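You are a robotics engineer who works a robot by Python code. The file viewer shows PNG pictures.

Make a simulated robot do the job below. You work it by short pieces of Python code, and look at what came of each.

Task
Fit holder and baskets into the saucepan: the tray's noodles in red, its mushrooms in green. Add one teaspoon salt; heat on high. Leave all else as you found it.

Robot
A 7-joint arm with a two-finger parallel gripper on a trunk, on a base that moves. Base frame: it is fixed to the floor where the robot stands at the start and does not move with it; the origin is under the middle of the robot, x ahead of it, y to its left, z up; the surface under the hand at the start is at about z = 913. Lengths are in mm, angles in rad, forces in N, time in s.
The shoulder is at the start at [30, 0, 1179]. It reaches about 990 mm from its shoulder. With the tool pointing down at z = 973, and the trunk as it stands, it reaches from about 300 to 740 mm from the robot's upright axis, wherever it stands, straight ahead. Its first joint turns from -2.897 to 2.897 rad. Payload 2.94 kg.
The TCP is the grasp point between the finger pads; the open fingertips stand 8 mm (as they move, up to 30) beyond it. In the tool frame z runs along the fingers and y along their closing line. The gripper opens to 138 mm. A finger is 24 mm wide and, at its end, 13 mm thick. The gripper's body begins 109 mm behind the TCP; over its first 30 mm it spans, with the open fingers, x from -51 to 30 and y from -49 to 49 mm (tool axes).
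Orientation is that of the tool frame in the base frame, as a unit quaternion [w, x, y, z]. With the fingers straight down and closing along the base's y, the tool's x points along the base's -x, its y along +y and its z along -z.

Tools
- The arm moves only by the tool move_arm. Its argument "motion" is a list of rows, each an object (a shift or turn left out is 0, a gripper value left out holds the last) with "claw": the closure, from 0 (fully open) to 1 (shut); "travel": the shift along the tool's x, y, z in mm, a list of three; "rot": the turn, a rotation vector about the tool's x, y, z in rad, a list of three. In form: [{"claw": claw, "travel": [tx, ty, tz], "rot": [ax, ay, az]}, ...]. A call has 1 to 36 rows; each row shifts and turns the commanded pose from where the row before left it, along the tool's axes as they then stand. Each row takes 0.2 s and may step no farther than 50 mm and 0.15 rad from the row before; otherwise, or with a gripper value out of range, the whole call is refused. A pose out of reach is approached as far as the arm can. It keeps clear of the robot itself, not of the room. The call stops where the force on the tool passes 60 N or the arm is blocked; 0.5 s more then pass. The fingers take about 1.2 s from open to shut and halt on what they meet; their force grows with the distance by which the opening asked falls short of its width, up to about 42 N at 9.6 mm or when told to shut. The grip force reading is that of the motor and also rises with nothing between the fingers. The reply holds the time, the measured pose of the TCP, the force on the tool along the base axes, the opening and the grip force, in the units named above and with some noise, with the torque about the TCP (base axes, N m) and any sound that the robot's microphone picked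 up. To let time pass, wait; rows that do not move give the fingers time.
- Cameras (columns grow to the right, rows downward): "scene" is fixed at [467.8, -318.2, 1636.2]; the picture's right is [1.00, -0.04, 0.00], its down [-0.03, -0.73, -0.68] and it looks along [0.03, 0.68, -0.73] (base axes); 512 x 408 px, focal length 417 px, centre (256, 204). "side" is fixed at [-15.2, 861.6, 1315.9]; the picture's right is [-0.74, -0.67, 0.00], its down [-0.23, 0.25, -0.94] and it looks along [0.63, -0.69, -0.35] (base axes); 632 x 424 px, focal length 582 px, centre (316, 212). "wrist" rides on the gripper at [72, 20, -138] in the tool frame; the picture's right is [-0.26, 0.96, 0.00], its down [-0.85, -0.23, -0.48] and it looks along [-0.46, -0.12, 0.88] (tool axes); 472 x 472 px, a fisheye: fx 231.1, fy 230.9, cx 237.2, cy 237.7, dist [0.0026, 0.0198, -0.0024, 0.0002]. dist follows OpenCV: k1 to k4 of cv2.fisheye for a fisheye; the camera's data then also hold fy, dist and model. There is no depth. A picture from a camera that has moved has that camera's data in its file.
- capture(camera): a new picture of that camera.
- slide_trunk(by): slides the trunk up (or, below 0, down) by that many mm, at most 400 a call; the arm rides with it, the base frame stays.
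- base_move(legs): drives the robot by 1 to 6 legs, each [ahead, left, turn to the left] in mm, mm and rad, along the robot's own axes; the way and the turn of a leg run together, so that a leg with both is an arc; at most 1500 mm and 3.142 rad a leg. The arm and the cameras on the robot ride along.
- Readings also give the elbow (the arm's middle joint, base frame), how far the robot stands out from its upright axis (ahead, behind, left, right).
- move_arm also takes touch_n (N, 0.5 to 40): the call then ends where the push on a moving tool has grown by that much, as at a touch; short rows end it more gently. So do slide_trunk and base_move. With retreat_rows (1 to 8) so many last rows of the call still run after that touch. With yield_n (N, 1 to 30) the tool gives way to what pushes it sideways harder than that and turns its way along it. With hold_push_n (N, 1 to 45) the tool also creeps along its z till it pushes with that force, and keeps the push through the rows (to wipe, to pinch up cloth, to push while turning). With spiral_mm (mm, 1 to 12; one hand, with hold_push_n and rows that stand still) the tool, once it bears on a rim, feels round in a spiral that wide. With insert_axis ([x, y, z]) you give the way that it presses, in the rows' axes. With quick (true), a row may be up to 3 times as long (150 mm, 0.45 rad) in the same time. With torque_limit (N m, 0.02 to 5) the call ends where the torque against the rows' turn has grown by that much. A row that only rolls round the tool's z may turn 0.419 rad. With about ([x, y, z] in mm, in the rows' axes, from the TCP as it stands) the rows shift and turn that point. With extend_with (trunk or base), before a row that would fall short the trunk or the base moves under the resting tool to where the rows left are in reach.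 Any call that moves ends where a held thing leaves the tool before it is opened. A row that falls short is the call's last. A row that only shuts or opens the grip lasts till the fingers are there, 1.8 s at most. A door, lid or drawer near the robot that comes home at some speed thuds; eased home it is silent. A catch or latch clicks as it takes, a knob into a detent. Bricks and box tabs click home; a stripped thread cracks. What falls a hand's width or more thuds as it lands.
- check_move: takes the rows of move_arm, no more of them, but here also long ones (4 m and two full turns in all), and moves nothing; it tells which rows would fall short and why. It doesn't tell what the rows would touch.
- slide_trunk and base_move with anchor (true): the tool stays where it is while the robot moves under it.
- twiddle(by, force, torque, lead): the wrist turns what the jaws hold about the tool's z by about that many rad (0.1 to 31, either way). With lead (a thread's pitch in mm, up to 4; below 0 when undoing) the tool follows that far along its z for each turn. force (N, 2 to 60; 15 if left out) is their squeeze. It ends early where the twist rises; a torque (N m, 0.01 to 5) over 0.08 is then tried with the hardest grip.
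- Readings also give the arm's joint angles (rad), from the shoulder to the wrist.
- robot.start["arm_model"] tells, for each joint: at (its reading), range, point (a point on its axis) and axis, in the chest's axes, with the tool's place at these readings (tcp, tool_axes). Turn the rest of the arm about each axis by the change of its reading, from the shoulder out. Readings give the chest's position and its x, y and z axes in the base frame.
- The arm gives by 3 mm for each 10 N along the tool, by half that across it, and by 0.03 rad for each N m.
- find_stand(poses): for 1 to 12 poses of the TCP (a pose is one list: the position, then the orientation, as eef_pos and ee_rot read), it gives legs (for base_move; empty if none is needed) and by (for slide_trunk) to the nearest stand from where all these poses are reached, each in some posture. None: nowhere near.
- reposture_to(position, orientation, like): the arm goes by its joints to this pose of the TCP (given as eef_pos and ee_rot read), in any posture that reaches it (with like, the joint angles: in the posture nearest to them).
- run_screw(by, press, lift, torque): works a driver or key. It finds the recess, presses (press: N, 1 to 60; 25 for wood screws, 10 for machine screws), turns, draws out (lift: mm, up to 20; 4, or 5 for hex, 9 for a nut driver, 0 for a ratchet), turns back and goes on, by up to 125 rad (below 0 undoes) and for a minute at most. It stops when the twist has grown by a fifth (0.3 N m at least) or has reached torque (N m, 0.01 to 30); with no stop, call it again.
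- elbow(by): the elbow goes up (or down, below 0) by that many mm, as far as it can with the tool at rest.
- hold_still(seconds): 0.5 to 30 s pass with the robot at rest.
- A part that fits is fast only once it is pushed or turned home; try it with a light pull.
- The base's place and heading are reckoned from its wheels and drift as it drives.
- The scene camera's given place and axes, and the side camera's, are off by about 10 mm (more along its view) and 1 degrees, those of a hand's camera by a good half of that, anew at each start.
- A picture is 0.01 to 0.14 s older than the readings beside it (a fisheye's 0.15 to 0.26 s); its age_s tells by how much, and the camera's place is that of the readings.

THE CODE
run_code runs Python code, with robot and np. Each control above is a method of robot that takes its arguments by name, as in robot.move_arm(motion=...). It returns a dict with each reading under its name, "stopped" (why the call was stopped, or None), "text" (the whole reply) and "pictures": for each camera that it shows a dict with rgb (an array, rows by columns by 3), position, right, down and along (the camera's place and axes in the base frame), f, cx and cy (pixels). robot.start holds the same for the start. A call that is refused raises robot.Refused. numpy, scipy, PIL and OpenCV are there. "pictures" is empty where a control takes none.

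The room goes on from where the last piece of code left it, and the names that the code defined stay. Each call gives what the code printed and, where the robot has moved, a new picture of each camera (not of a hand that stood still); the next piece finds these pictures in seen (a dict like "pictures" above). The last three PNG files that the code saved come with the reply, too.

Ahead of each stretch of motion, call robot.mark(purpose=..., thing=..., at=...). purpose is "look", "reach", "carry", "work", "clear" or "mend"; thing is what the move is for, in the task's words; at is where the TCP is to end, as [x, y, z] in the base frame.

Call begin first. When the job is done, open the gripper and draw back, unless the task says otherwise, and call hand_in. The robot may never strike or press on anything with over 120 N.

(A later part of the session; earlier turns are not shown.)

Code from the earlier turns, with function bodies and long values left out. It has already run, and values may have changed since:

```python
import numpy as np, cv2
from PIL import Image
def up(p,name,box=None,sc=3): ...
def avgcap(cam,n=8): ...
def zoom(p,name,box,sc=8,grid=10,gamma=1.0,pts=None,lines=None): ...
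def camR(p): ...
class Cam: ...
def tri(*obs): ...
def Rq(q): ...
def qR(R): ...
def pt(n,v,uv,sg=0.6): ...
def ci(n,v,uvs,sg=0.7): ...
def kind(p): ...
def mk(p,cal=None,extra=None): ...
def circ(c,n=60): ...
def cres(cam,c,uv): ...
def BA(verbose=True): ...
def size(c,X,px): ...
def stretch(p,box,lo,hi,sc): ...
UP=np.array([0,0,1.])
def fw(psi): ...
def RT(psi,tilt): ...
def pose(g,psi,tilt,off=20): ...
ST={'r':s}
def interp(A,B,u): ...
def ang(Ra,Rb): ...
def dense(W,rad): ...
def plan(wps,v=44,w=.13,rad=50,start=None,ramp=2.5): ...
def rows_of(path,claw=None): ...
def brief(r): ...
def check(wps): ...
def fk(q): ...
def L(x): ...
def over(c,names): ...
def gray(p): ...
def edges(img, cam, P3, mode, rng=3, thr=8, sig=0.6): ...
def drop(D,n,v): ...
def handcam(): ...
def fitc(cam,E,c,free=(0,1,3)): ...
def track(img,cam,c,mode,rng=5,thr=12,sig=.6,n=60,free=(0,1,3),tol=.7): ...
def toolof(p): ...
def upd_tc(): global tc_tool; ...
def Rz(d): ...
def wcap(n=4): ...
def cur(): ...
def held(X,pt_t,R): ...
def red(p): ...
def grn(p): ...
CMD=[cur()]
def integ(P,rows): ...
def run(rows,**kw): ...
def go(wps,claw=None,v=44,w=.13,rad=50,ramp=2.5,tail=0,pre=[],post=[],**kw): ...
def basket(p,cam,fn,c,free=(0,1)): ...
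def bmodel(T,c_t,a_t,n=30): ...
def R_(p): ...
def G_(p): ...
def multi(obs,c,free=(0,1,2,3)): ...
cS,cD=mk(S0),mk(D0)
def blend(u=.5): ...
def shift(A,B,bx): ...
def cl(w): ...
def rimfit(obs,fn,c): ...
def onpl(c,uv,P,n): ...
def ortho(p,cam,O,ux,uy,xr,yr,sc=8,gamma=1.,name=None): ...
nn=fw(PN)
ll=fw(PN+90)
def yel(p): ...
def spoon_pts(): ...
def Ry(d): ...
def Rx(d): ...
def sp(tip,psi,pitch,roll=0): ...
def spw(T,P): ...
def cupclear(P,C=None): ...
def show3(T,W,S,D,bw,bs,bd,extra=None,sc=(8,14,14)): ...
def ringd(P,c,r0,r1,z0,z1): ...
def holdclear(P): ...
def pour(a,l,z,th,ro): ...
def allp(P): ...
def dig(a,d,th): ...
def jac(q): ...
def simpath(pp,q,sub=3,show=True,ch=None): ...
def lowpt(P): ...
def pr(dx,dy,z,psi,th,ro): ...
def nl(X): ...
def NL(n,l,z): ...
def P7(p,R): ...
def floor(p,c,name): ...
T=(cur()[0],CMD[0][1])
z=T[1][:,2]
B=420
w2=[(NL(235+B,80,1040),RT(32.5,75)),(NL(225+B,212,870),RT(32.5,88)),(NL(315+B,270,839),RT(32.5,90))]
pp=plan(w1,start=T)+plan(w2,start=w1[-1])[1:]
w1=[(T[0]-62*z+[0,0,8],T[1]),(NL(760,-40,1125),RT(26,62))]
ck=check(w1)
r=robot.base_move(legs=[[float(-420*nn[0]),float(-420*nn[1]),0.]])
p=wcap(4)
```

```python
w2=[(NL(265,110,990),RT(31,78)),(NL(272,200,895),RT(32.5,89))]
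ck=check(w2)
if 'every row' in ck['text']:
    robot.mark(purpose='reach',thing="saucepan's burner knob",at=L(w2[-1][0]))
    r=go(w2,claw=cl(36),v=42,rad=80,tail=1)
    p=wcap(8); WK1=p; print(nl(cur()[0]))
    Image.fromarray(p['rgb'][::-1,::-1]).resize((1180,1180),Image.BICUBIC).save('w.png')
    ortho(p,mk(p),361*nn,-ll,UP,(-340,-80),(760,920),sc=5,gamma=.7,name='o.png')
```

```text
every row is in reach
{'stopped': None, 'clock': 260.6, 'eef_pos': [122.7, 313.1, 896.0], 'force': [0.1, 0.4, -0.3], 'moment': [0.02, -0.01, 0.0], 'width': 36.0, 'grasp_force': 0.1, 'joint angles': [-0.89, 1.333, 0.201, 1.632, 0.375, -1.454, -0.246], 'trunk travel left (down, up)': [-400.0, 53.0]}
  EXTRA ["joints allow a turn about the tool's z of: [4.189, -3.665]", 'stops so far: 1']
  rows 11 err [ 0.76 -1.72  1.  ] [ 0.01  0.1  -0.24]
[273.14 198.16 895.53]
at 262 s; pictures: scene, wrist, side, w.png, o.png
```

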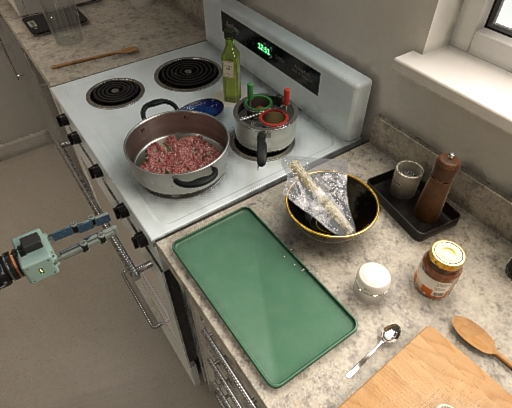

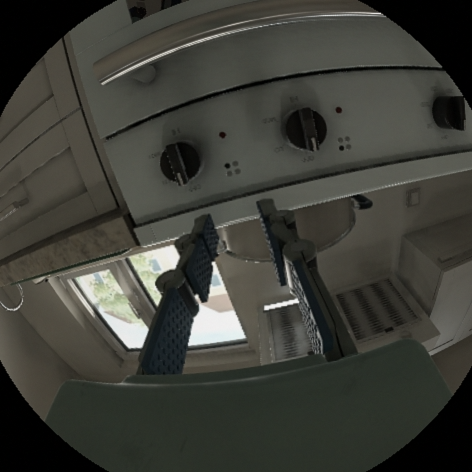

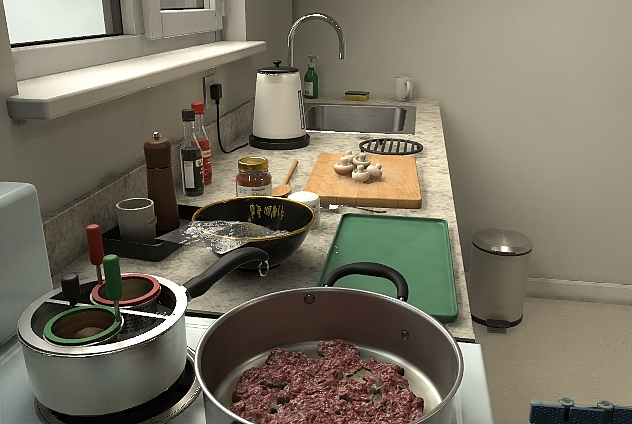

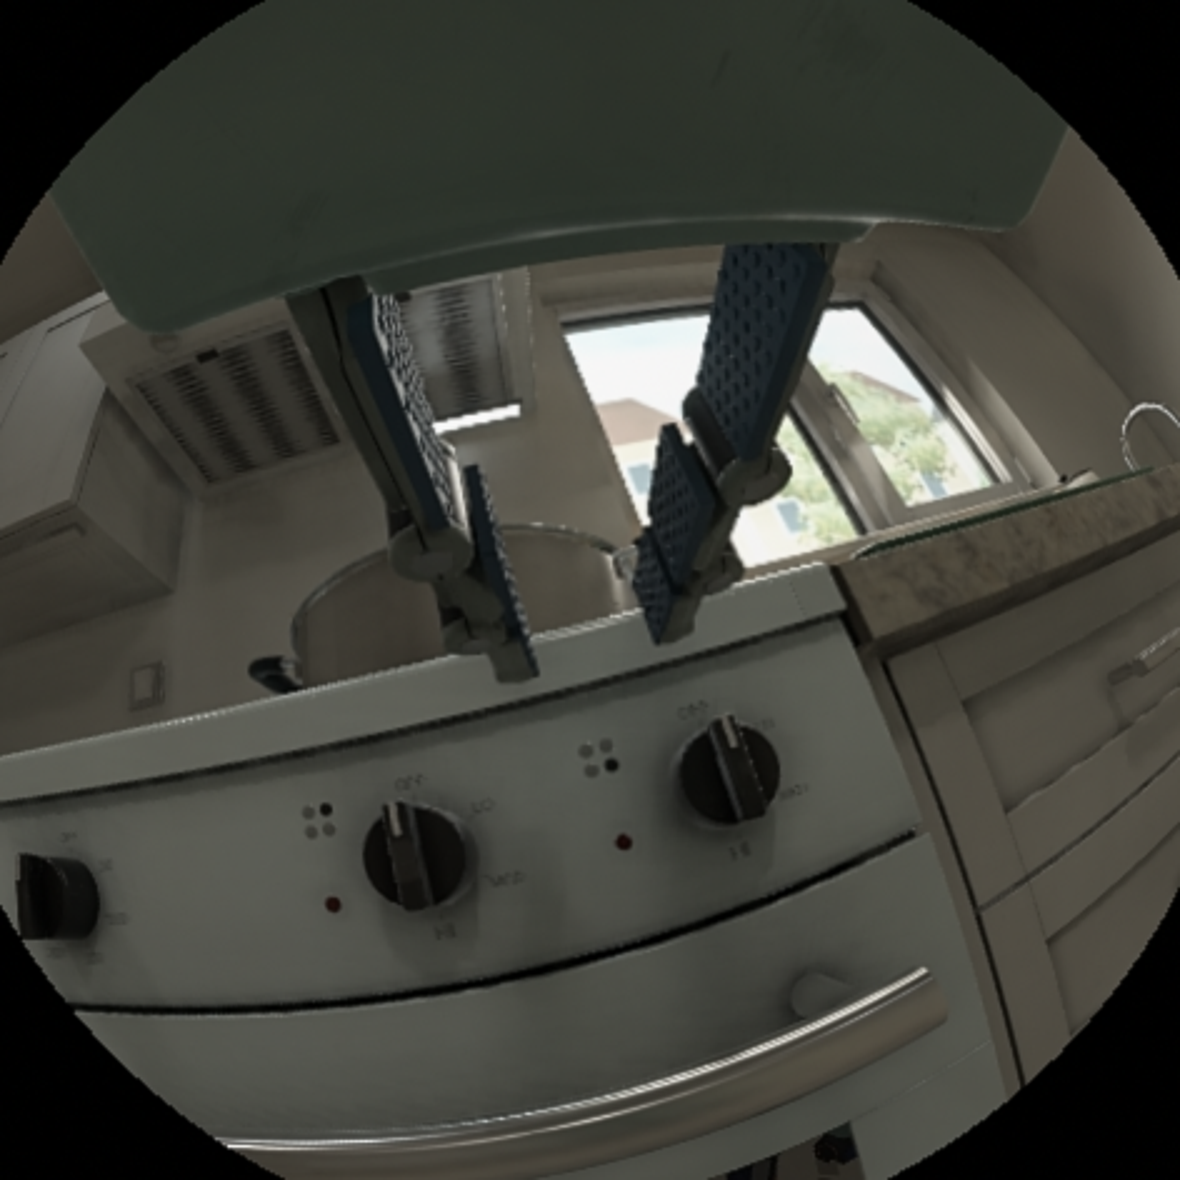

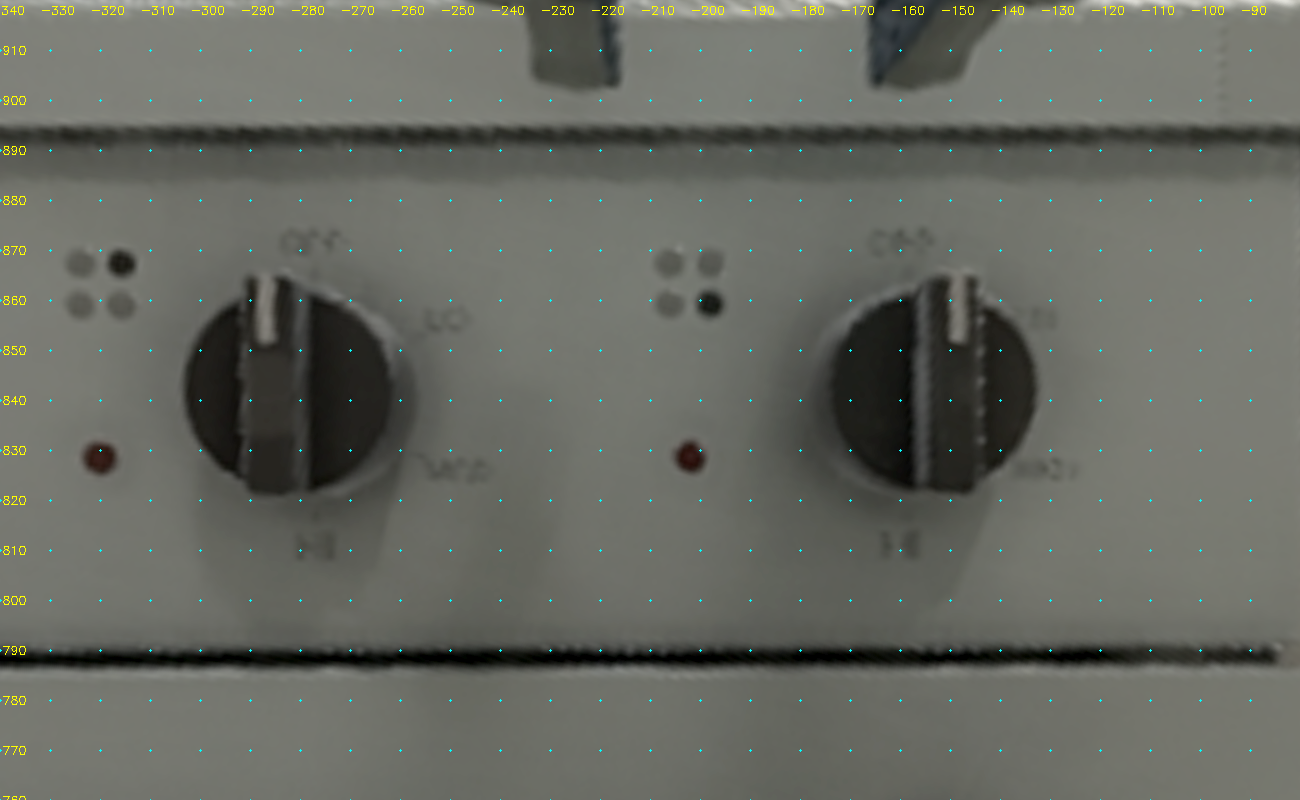

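```python
w3=[(NL(283,276.5,840.5),RT(32.5,90))]
robot.mark(purpose='reach',thing="saucepan's burner knob",at=L(NL(309,276.5,840.5)))
r=go(w3,claw=cl(28),v=30,tail=1)
p=wcap(8); WK2=p; print(nl(cur()[0]))
ortho(p,mk(p),359*nn,-ll,UP,(-340,-130),(780,900),sc=6,gamma=.6,name='o.png')
a=ortho(WK1,mk(WK1),326*nn,-ll,UP,(-310,-245),(810,875),sc=10,gamma=.5)
b=ortho(WK2,mk(WK2),326*nn,-ll,UP,(-310,-245),(810,875),sc=10,gamma=.5)
Image.fromarray(np.hstack([a,b])).save('o2.png')
s=avgcap('scene',8); zoom(s,'s.png',(70,170,160,260),sc=10,gamma=.6)
```

```text
{'stopped': None, 'clock': 263.9, 'eef_pos': [87.0, 385.6, 838.7], 'force': [-0.3, -0.5, 0.0], 'moment': [-0.01, 0.01, 0.03], 'width': 28.0, 'grasp_force': 0.1, 'joint angles': [-1.018, 1.559, 0.248, 1.267, 0.45, -1.395, -0.36], 'trunk travel left (down, up)': [-400.0, 53.0]}
  EXTRA ["joints allow a turn about the tool's z of: [4.014, -3.142]", 'stops so far: 1']
  rows 6 err [-3.12  0.35 -1.8 ] [ 0.   -0.   -0.14]
[281.08 278.08 839.22]
at 267 s; pictures: scene, wrist, side, o.png, o2.png, s.png
```

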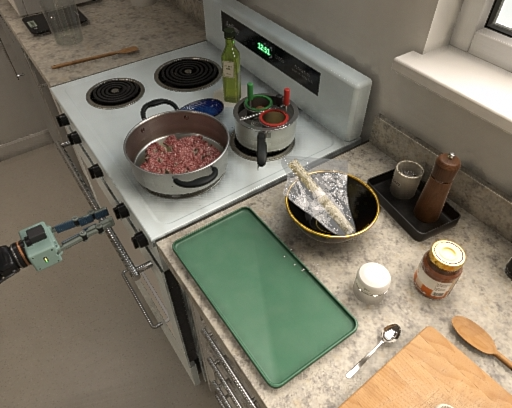

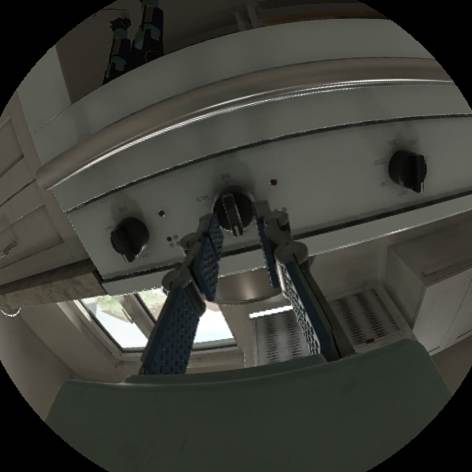

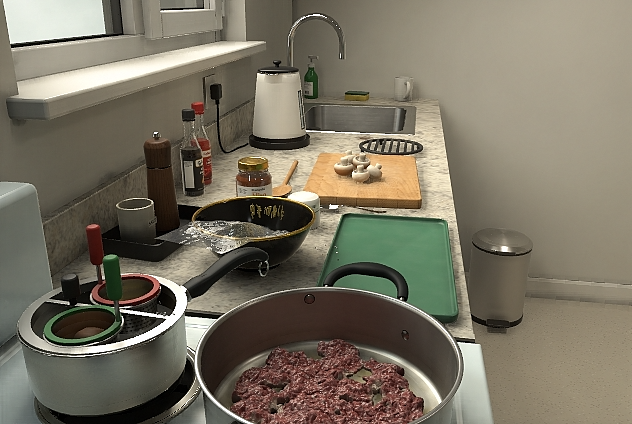

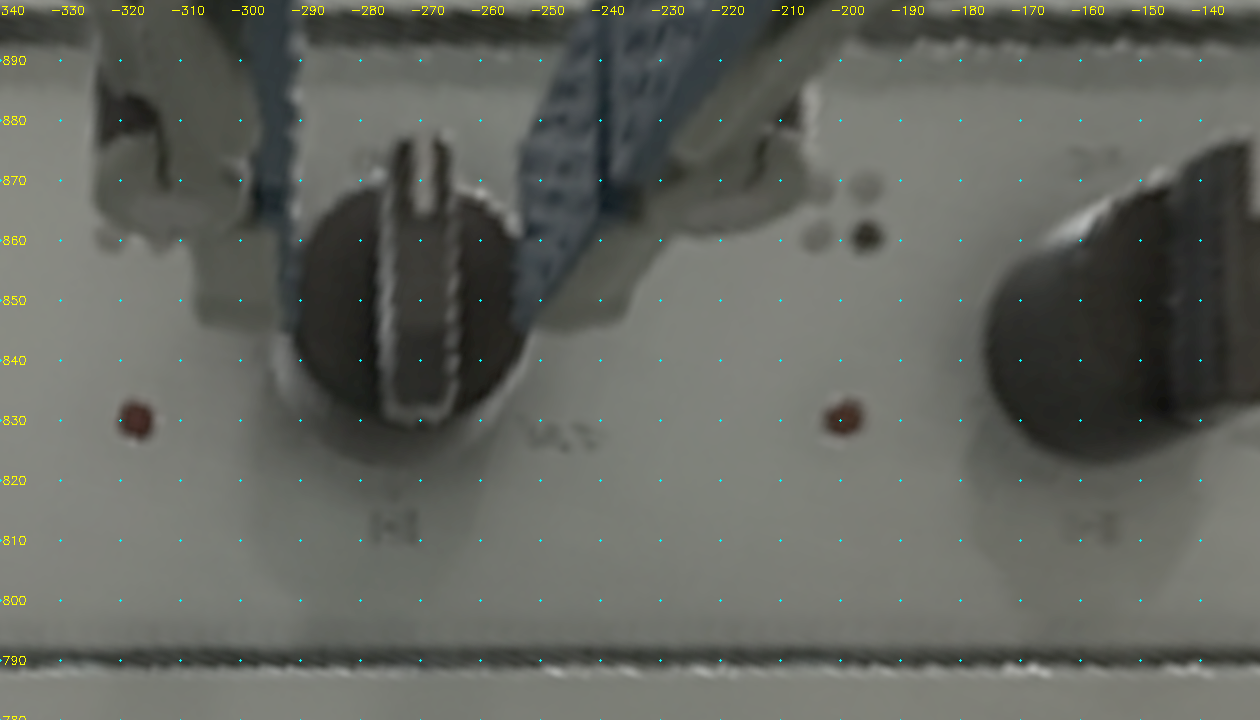

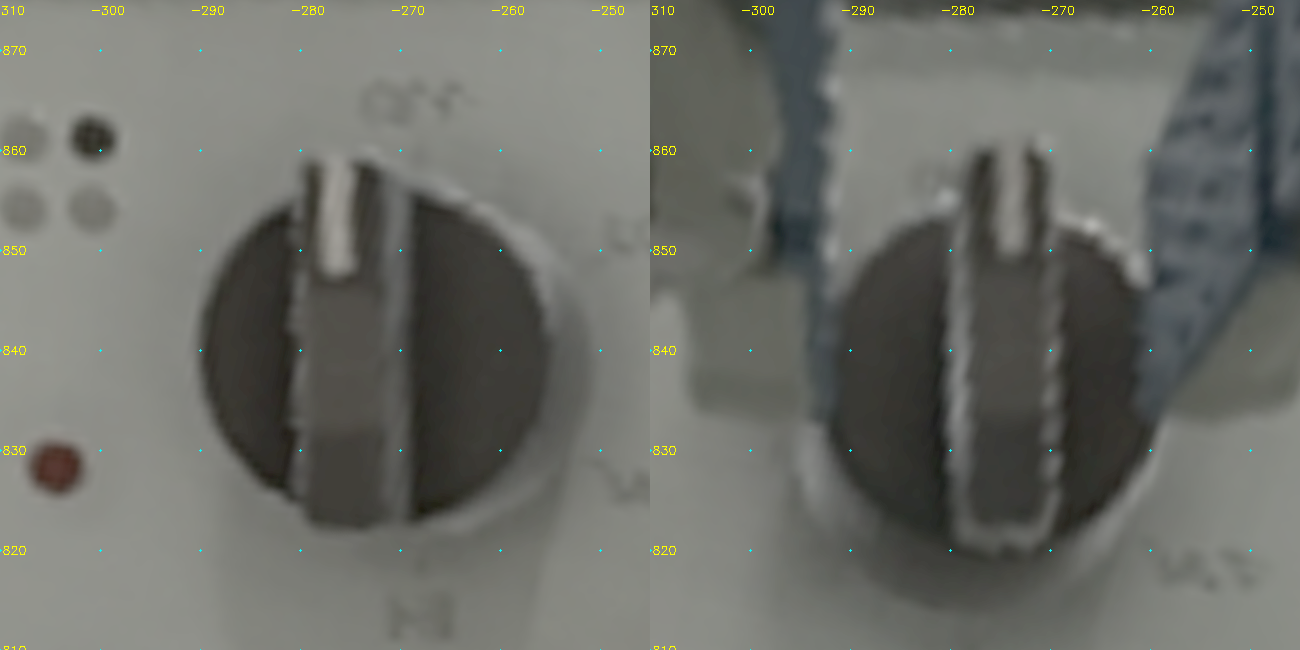

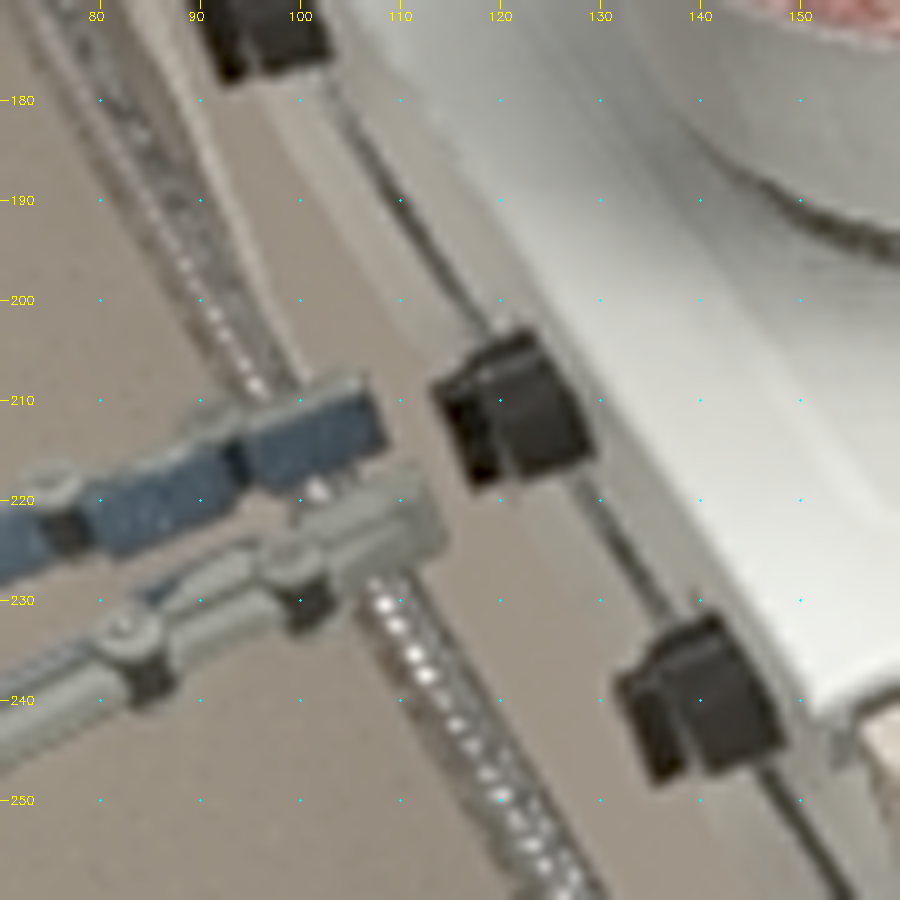

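```python
c1,c2=mk(WK1),mk(WK2)
def t2(n1,a,n2,b):
    X,e=tri((c1,c1.proj(NL(n1,-a[0],a[1]))),(c2,c2.proj(NL(n2,-b[0],b[1])))); return nl(X),e
print('pointer low',t2(326,(-276.3,847.5),326,(-274,849.6)))
print('pointer top',t2(326,(-276.3,859),326,(-273.8,860.5)))
print('lampB',t2(361,(-320,828.4),359,(-317.4,830)))
print('lampA',t2(361,(-202,828.7),359,(-199.5,830.3)))
print('dotA',t2(361,(-198.1,859.2),359,(-195.6,860.7)))
print('body',t2(326,(-272.6,839.7),326,(-274.8,837.2)))
# scene view
for nm,uv,z in [('L tip top',(106.3,208.7),850),('L tip bot',(108.8,214.8),828),('R tip bot outer',(114.6,225.3),828),('bar top',(113.2,208.3),858),('bar bot',(117.3,219.1),822),('body top',(116.8,205.8),858),('body bot',(121.6,218.3),822),('base top',(122.5,202.9),858),('base bot',(129.3,215.5),822)]:
    print(nm,nl(cS.onz(uv,z)))
# fingertips in the tool frame
T=cur()
for nm,a in [('left',(-291.6,833.2)),('right',(-260.9,833.2))]:
    uv=c2.proj(NL(326,-a[0],a[1]))
    for tz in (26,28):
        X=onpl(c2,uv,T[0]+tz*T[1][:,2],T[1][:,2]); print(nm,tz,T[1].T@(X-T[0]),nl(X))
print(nl(c2.t),nl(c1.t))
ortho(WK2,c2,355*nn,-ll,UP,(-620,-60),(730,920),sc=3,gamma=.6,name='o.png');
```

```text
pointer low (array([320.41, 274.69, 846.99]), [0.1, 0.1])
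pointer top (array([320.77, 274.6 , 857.99]), [0.2, 0.2])
lampB (array([353.89, 316.89, 828.44]), [0.1, 0.1])
lampA (array([352.57, 202.54, 828.54]), [0.1, 0.1])
dotA (array([352.36, 198.83, 857.91]), [0.1, 0.1])
body (array([332.27, 274.16, 839.86]), [0.3, 0.3])
L tip top [317.3  289.47 850.  ]
L tip bot [317.56 288.26 828.  ]
R tip bot outer [316.69 245.47 828.  ]
bar top [331.15 272.5  858.  ]
bar bot [330.9  267.62 822.  ]
body top [341.85 275.7  858.  ]
body bot [341.07 264.   822.  ]
base top [357.63 277.26 858.  ]
base bot [361.22 262.   822.  ]
left 26 [12.81 14.29 26.  ] [307.12 292.31 826.42]
left 28 [12.09 14.22 28.  ] [309.12 292.24 827.14]
right 26 [ 12.81 -13.21  26.  ] [307.04 264.81 826.39]
right 28 [ 12.09 -13.61  28.  ] [309.04 264.4  827.11]
[143.93 298.46 767.8 ] [134.44 218.56 827.18]
at 267 s; pictures: o.png
```

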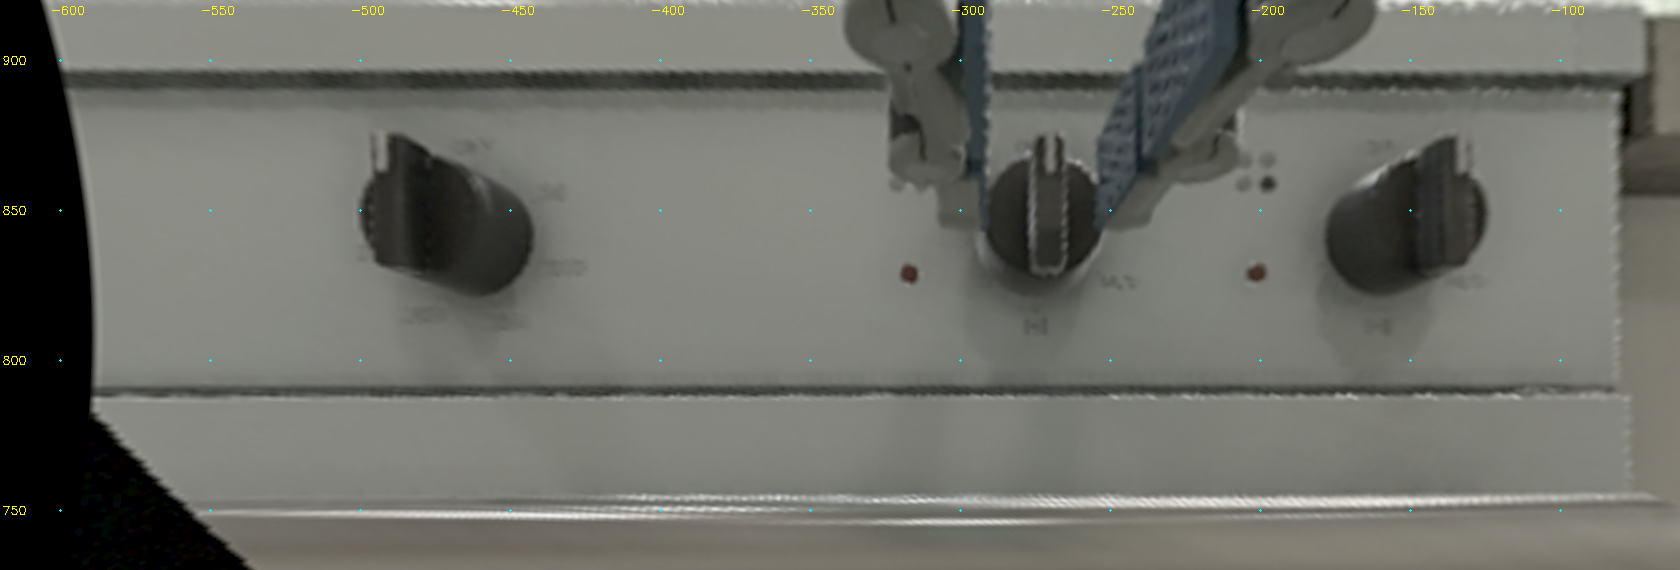

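```python
T=cur()
r=go([(T[0]+NL(21.5,-3.4,1.2),RT(32.4,90))],v=10,ramp=1.5,tail=1)
p=wcap(8); WK3=p; c3=mk(p); print(nl(cur()[0]),nl(np.array(r['eef_pos'])))
a=ortho(WK2,c2,321*nn,-ll,UP,(-310,-245),(810,875),sc=10,gamma=.5)
b=ortho(p,c3,321*nn,-ll,UP,(-310,-245),(810,875),sc=10,gamma=.5)
Image.fromarray(np.hstack([a,b])).save('o2.png')
s=avgcap('scene',8); zoom(s,'s.png',(85,185,145,245),sc=15,gamma=.6)
rows=[{'rot':[0,0,.3927]}]*8
print(robot.check_move(motion=rows)['text'])
```

```text
{'stopped': None, 'clock': 271.2, 'eef_pos': [108.2, 394.8, 840.1], 'force': [-0.6, -1.5, 1.7], 'moment': [0.04, -0.01, 0.02], 'width': 28.0, 'grasp_force': 0.2, 'joint angles': [-1.005, 1.578, 0.237, 1.194, 0.44, -1.337, -0.372], 'trunk travel left (down, up)': [-400.0, 53.0]}
  EXTRA ["joints allow a turn about the tool's z of: [4.014, -3.142]", 'stops so far: 1']
  rows 4 err [ 0.6   0.56 -0.32] [ 0.  -0.  -0.2]
[303.67 275.79 840.28] [303.38 274.84 840.1 ]
every row is in reach
at 275 s; pictures: scene, wrist, side, o2.png, s.png
```

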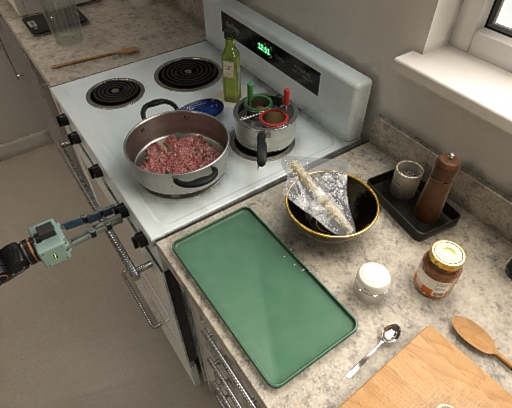

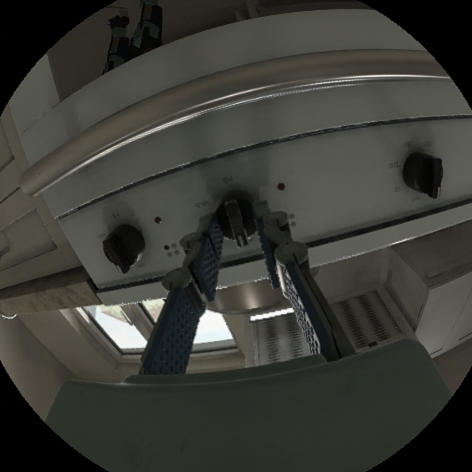

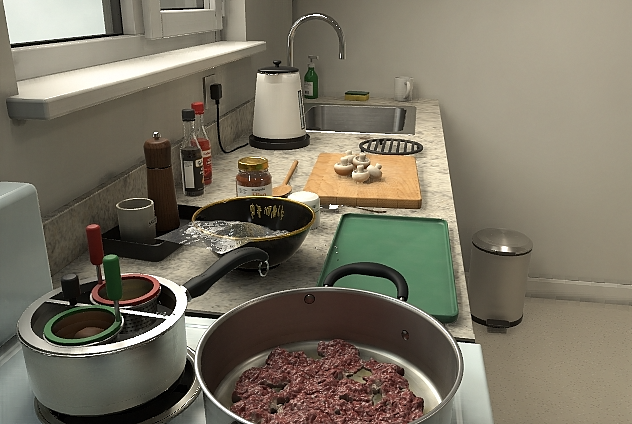

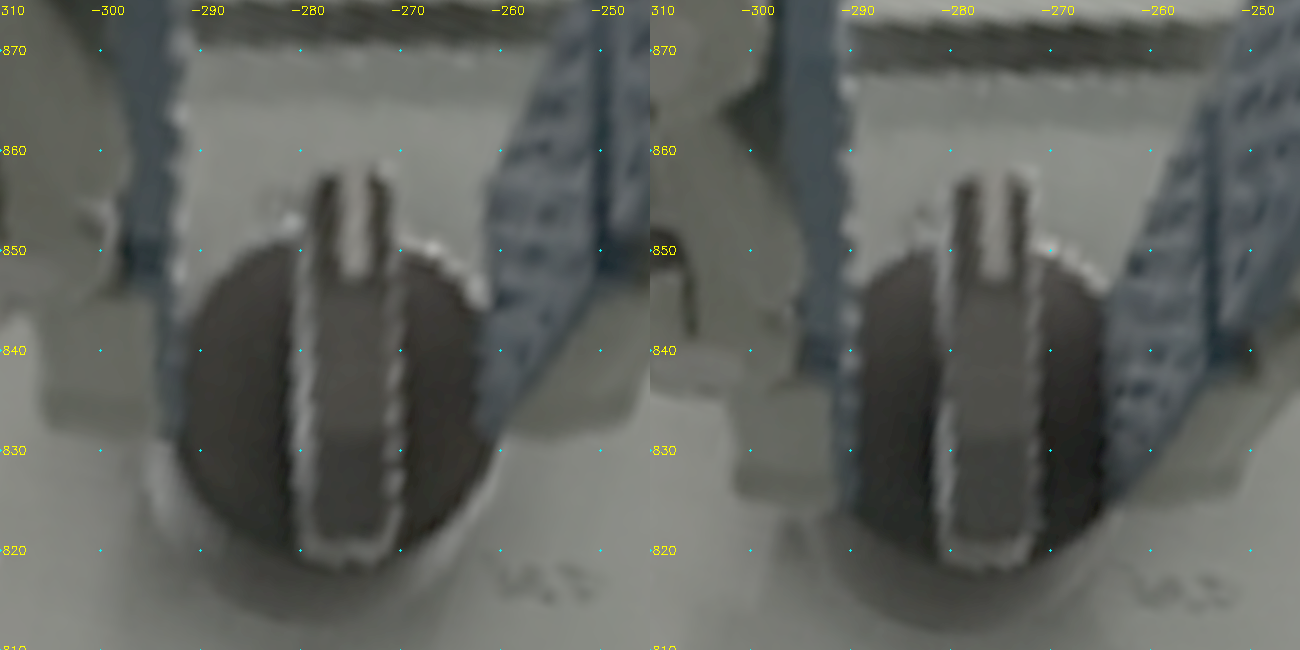

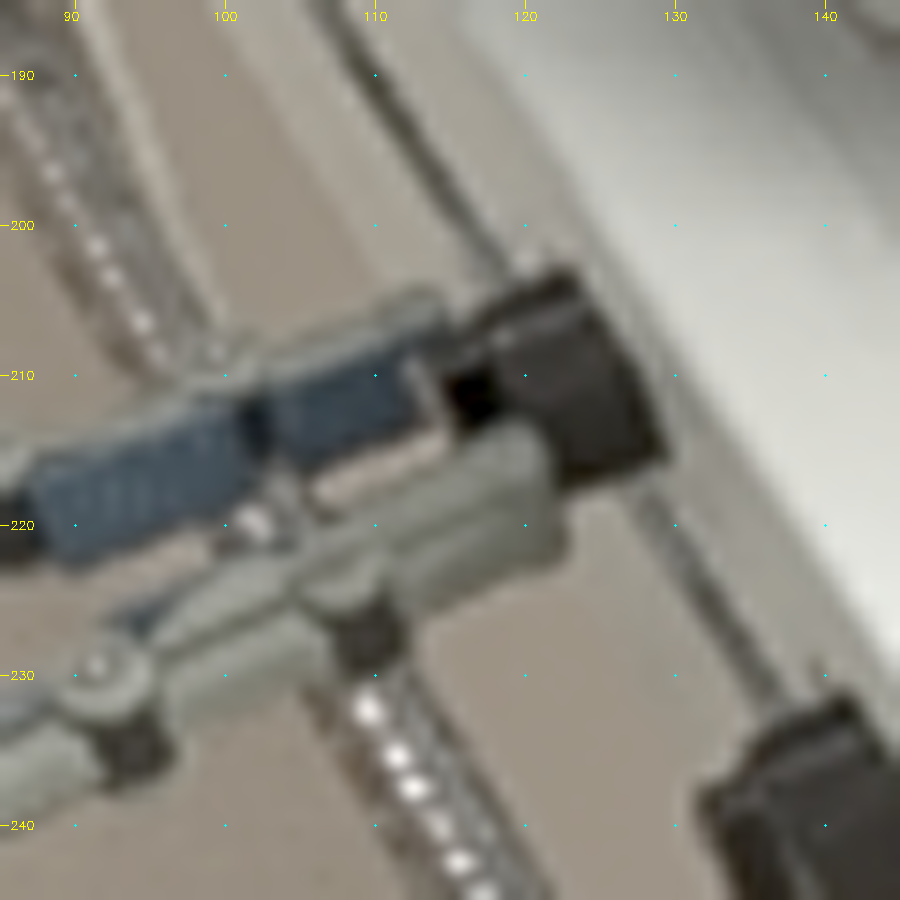

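```python
r=run([{'claw':cl(2)}]); print(r['text'])
p=wcap(4); zoom(p,'w.png',(180,160,310,270),sc=8,gamma=.5)
```

```text
{'stopped': None, 'clock': 278.8, 'eef_pos': [110.0, 395.3, 840.7], 'force': [0.1, -1.2, 0.4], 'moment': [0.02, 0.03, 0.04], 'width': 8.9, 'grasp_force': 41.9, 'joint angles': [-1.004, 1.576, 0.236, 1.196, 0.438, -1.333, -0.368], 'trunk travel left (down, up)': [-400.0, 53.0]}
  EXTRA ['mean force: [-0.93, -0.84, 0.36]', "joints allow a turn about the tool's z of: [4.014, -3.142]", 'stops so far: 1']
clock: 278.8
eef_pos: [110.0, 395.3, 840.7]
ee_rot: [0.679, -0.197, 0.679, 0.198]
force: [0.1, -1.2, 0.4]
mean force: [-0.93, -0.84, 0.36]
moment: [0.02, 0.03, 0.04]
width: 8.9
grasp_force: 41.9
joint angles: [-1.004, 1.576, 0.236, 1.196, 0.438, -1.333, -0.368]
elbow: [-143.7, 74.7, 1147.7]
joints allow a turn about the tool's z of: [4.014, -3.142]
trunk travel left (down, up): [-400.0, 53.0]
robot x, y, heading: [-359.1, -229.5, 0.01]
stands out: [503.0, 283.0, 656.0, 283.0]
chest position: [-359.8, -231.2, 1180.4]
chest axes: [[1.0, 0.0009, 0.0], [-0.0009, 1.0, 0.0002], [0.0, -0.0002, 1.0]]
stops so far: 1
at 279 s; pictures: scene, wrist, side, w.png
```

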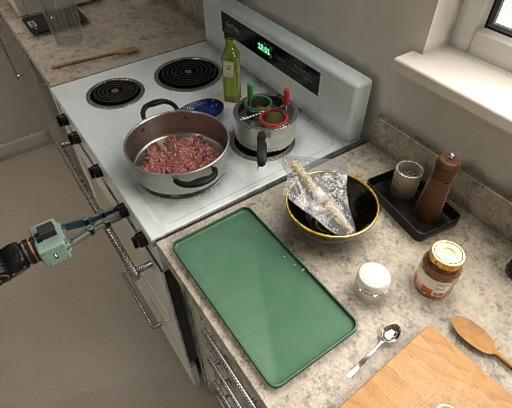

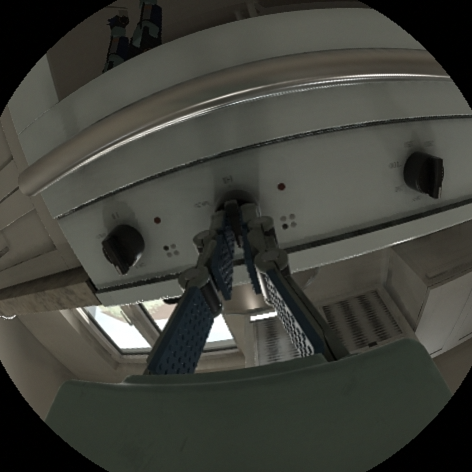

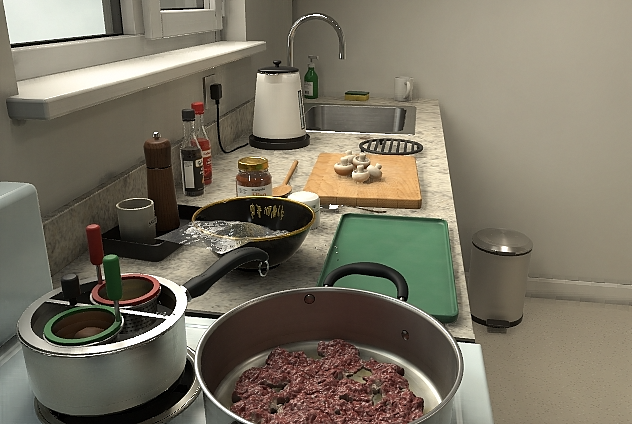

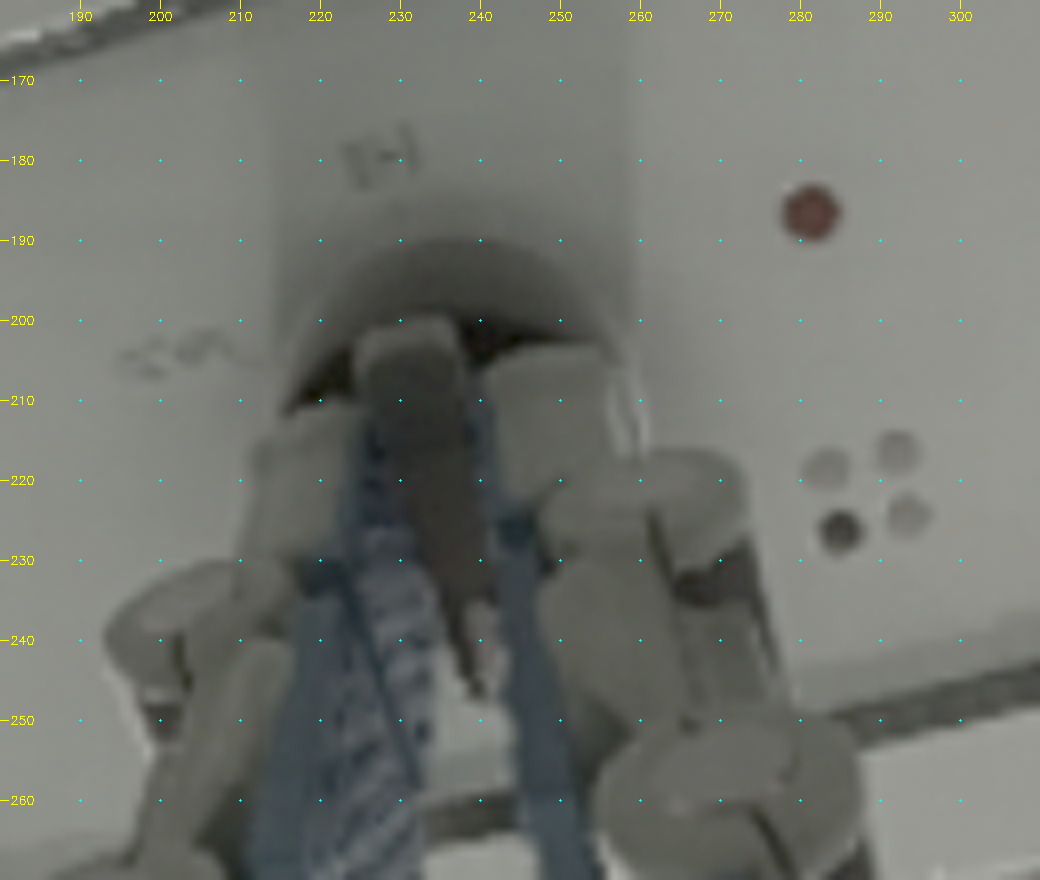

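```python
robot.mark(purpose='work',thing="saucepan's burner knob to high",at=L(cur()[0]))
st=[.04,.06,.1,.16,.24]+[.3]*7+[.2,.13,.07,.04]; print(sum(st))
r=run([{'rot':[0,0,a]} for a in st],torque_limit=.45); print(r['text'])
p=wcap(6); WK4=p
ortho(p,mk(p),354*nn,-ll,UP,(-350,-130),(780,900),sc=6,gamma=.6,name='o.png');
```

```text
3.14
{'stopped': None, 'clock': 283.0, 'eef_pos': [110.1, 395.3, 840.9], 'force': [0.0, -0.2, 0.7], 'moment': [-0.16, 0.02, 0.01], 'width': 9.4, 'grasp_force': 42.5, 'joint angles': [-0.578, 1.862, 0.969, 1.203, -0.234, -1.384, 2.241], 'trunk travel left (down, up)': [-400.0, 53.0]}
  EXTRA ["joints allow a turn about the tool's z of: [0.873, -6.283]", 'stops so far: 1']
clock: 283.0
eef_pos: [110.1, 395.3, 840.9]
ee_rot: [-0.198, 0.681, 0.198, 0.677]
force: [0.0, -0.2, 0.7]
moment: [-0.16, 0.02, 0.01]
width: 9.4
grasp_force: 42.5
joint angles: [-0.578, 1.862, 0.969, 1.203, -0.234, -1.384, 2.241]
elbow: [-62.0, -20.2, 1058.8]
joints allow a turn about the tool's z of: [0.873, -6.283]
trunk travel left (down, up): [-400.0, 53.0]
robot x, y, heading: [-359.1, -229.5, 0.01]
stands out: [503.0, 283.0, 656.0, 283.0]
chest position: [-359.8, -231.1, 1180.3]
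chest axes: [[1.0, 0.0009, 0.0], [-0.0009, 1.0, 0.0], [0.0, 0.0, 1.0]]
stops so far: 1
at 284 s; pictures: scene, wrist, side, o.png
```

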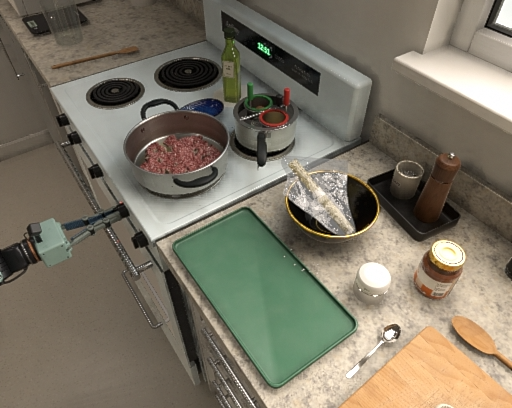

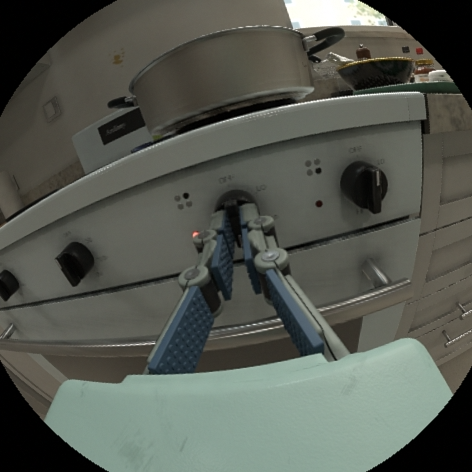

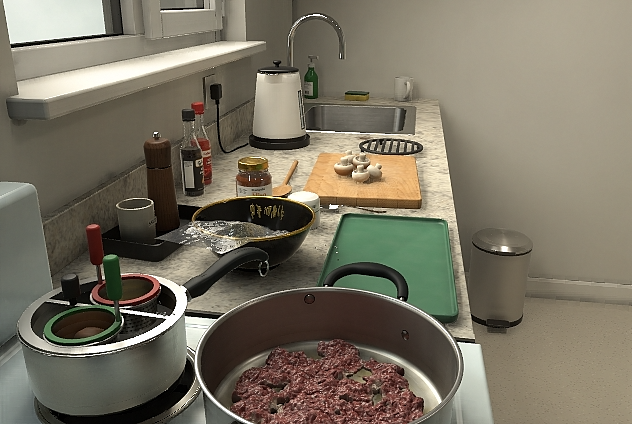

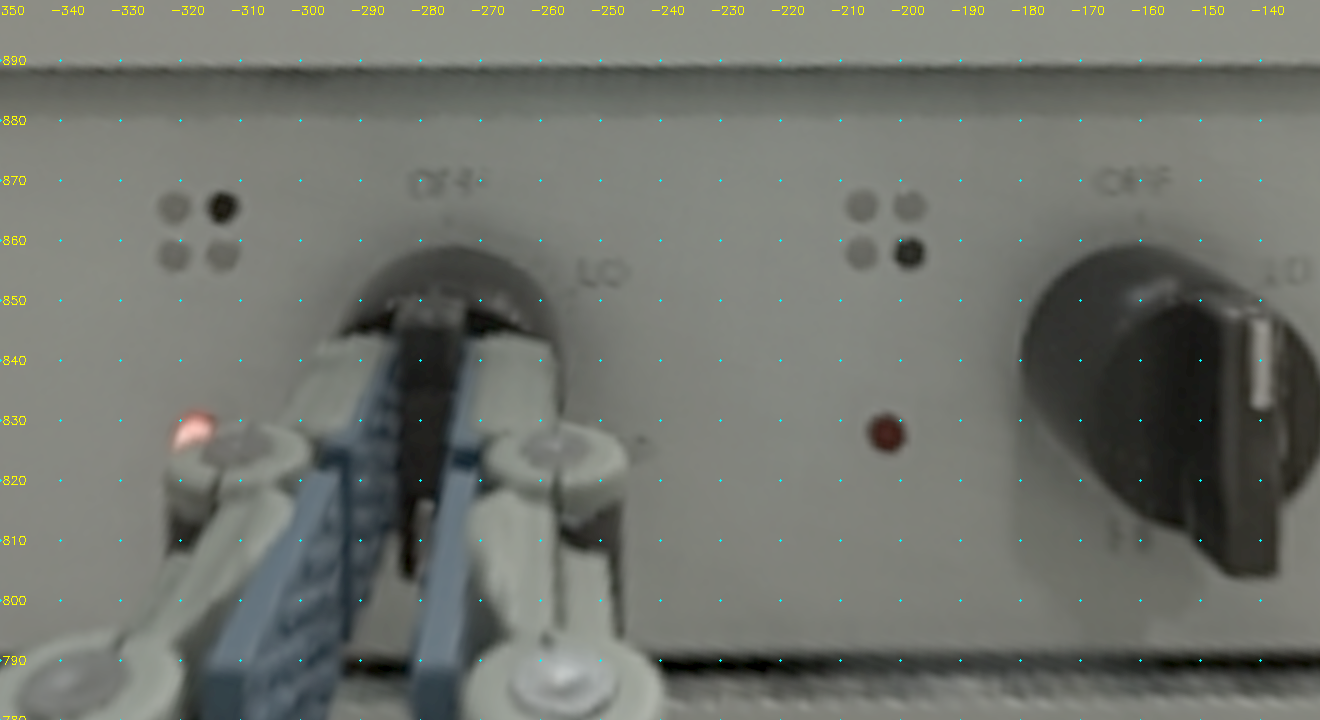

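```python
T=(cur()[0],CMD[0][1])
w4=[(T[0]-45*nn,T[1]),(T[0]-105*nn+[0,0,10],T[1])]
ck=check(w4)
if 'every row' in ck['text']:
    robot.mark(purpose='clear',thing="saucepan's burner knob",at=L(w4[-1][0]))
    r=go(w4,pre=[{'claw':cl(34)}],claw=lambda i,n: cl(34) if i<1 else 0.,v=28,rad=30,tail=1); print(r['text'])
    p=wcap(8); WK5=p
    a=ortho(p,mk(p),354*nn,-ll,UP,(-520,-110),(770,900),sc=4,gamma=.6,name='o.png')
    s=avgcap('scene',8); zoom(s,'s.png',(200,10,380,190),sc=6,gamma=.8,grid=0)
    d=avgcap('side',8); zoom(d,'d.png',(0,200,280,424),sc=5,gamma=.8,grid=0)
```

```text
every row is in reach
{'stopped': None, 'clock': 289.8, 'eef_pos': [20.5, 338.0, 850.9], 'force': [-0.4, 0.1, -0.5], 'moment': [0.0, 0.02, -0.02], 'width': 137.9, 'grasp_force': 0.1, 'joint angles': [-0.515, 1.859, 0.942, 1.569, -0.258, -1.698, 2.178], 'trunk travel left (down, up)': [-400.0, 53.0]}
  EXTRA ["joints allow a turn about the tool's z of: [1.047, -6.283]", 'stops so far: 1']
  rows 7 err [ 0.16 -1.26  1.39] [ 0.01  0.28 -0.38]
clock: 289.8
eef_pos: [20.5, 338.0, 850.9]
ee_rot: [-0.195, 0.681, 0.195, 0.678]
force: [-0.4, 0.1, -0.5]
moment: [0.0, 0.02, -0.02]
width: 137.9
grasp_force: 0.1
joint angles: [-0.515, 1.859, 0.942, 1.569, -0.258, -1.698, 2.178]
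elbow: [-49.0, -39.3, 1059.6]
joints allow a turn about the tool's z of: [1.047, -6.283]
trunk travel left (down, up): [-400.0, 53.0]
robot x, y, heading: [-359.1, -229.5, 0.01]
stands out: [431.0, 283.0, 644.0, 283.0]
chest position: [-359.8, -231.1, 1180.3]
chest axes: [[1.0, 0.001, 0.0], [-0.001, 1.0, 0.0], [0.0, 0.0, 1.0]]
stops so far: 1
at 294 s; pictures: scene, wrist, side, o.png, s.png, d.png
```

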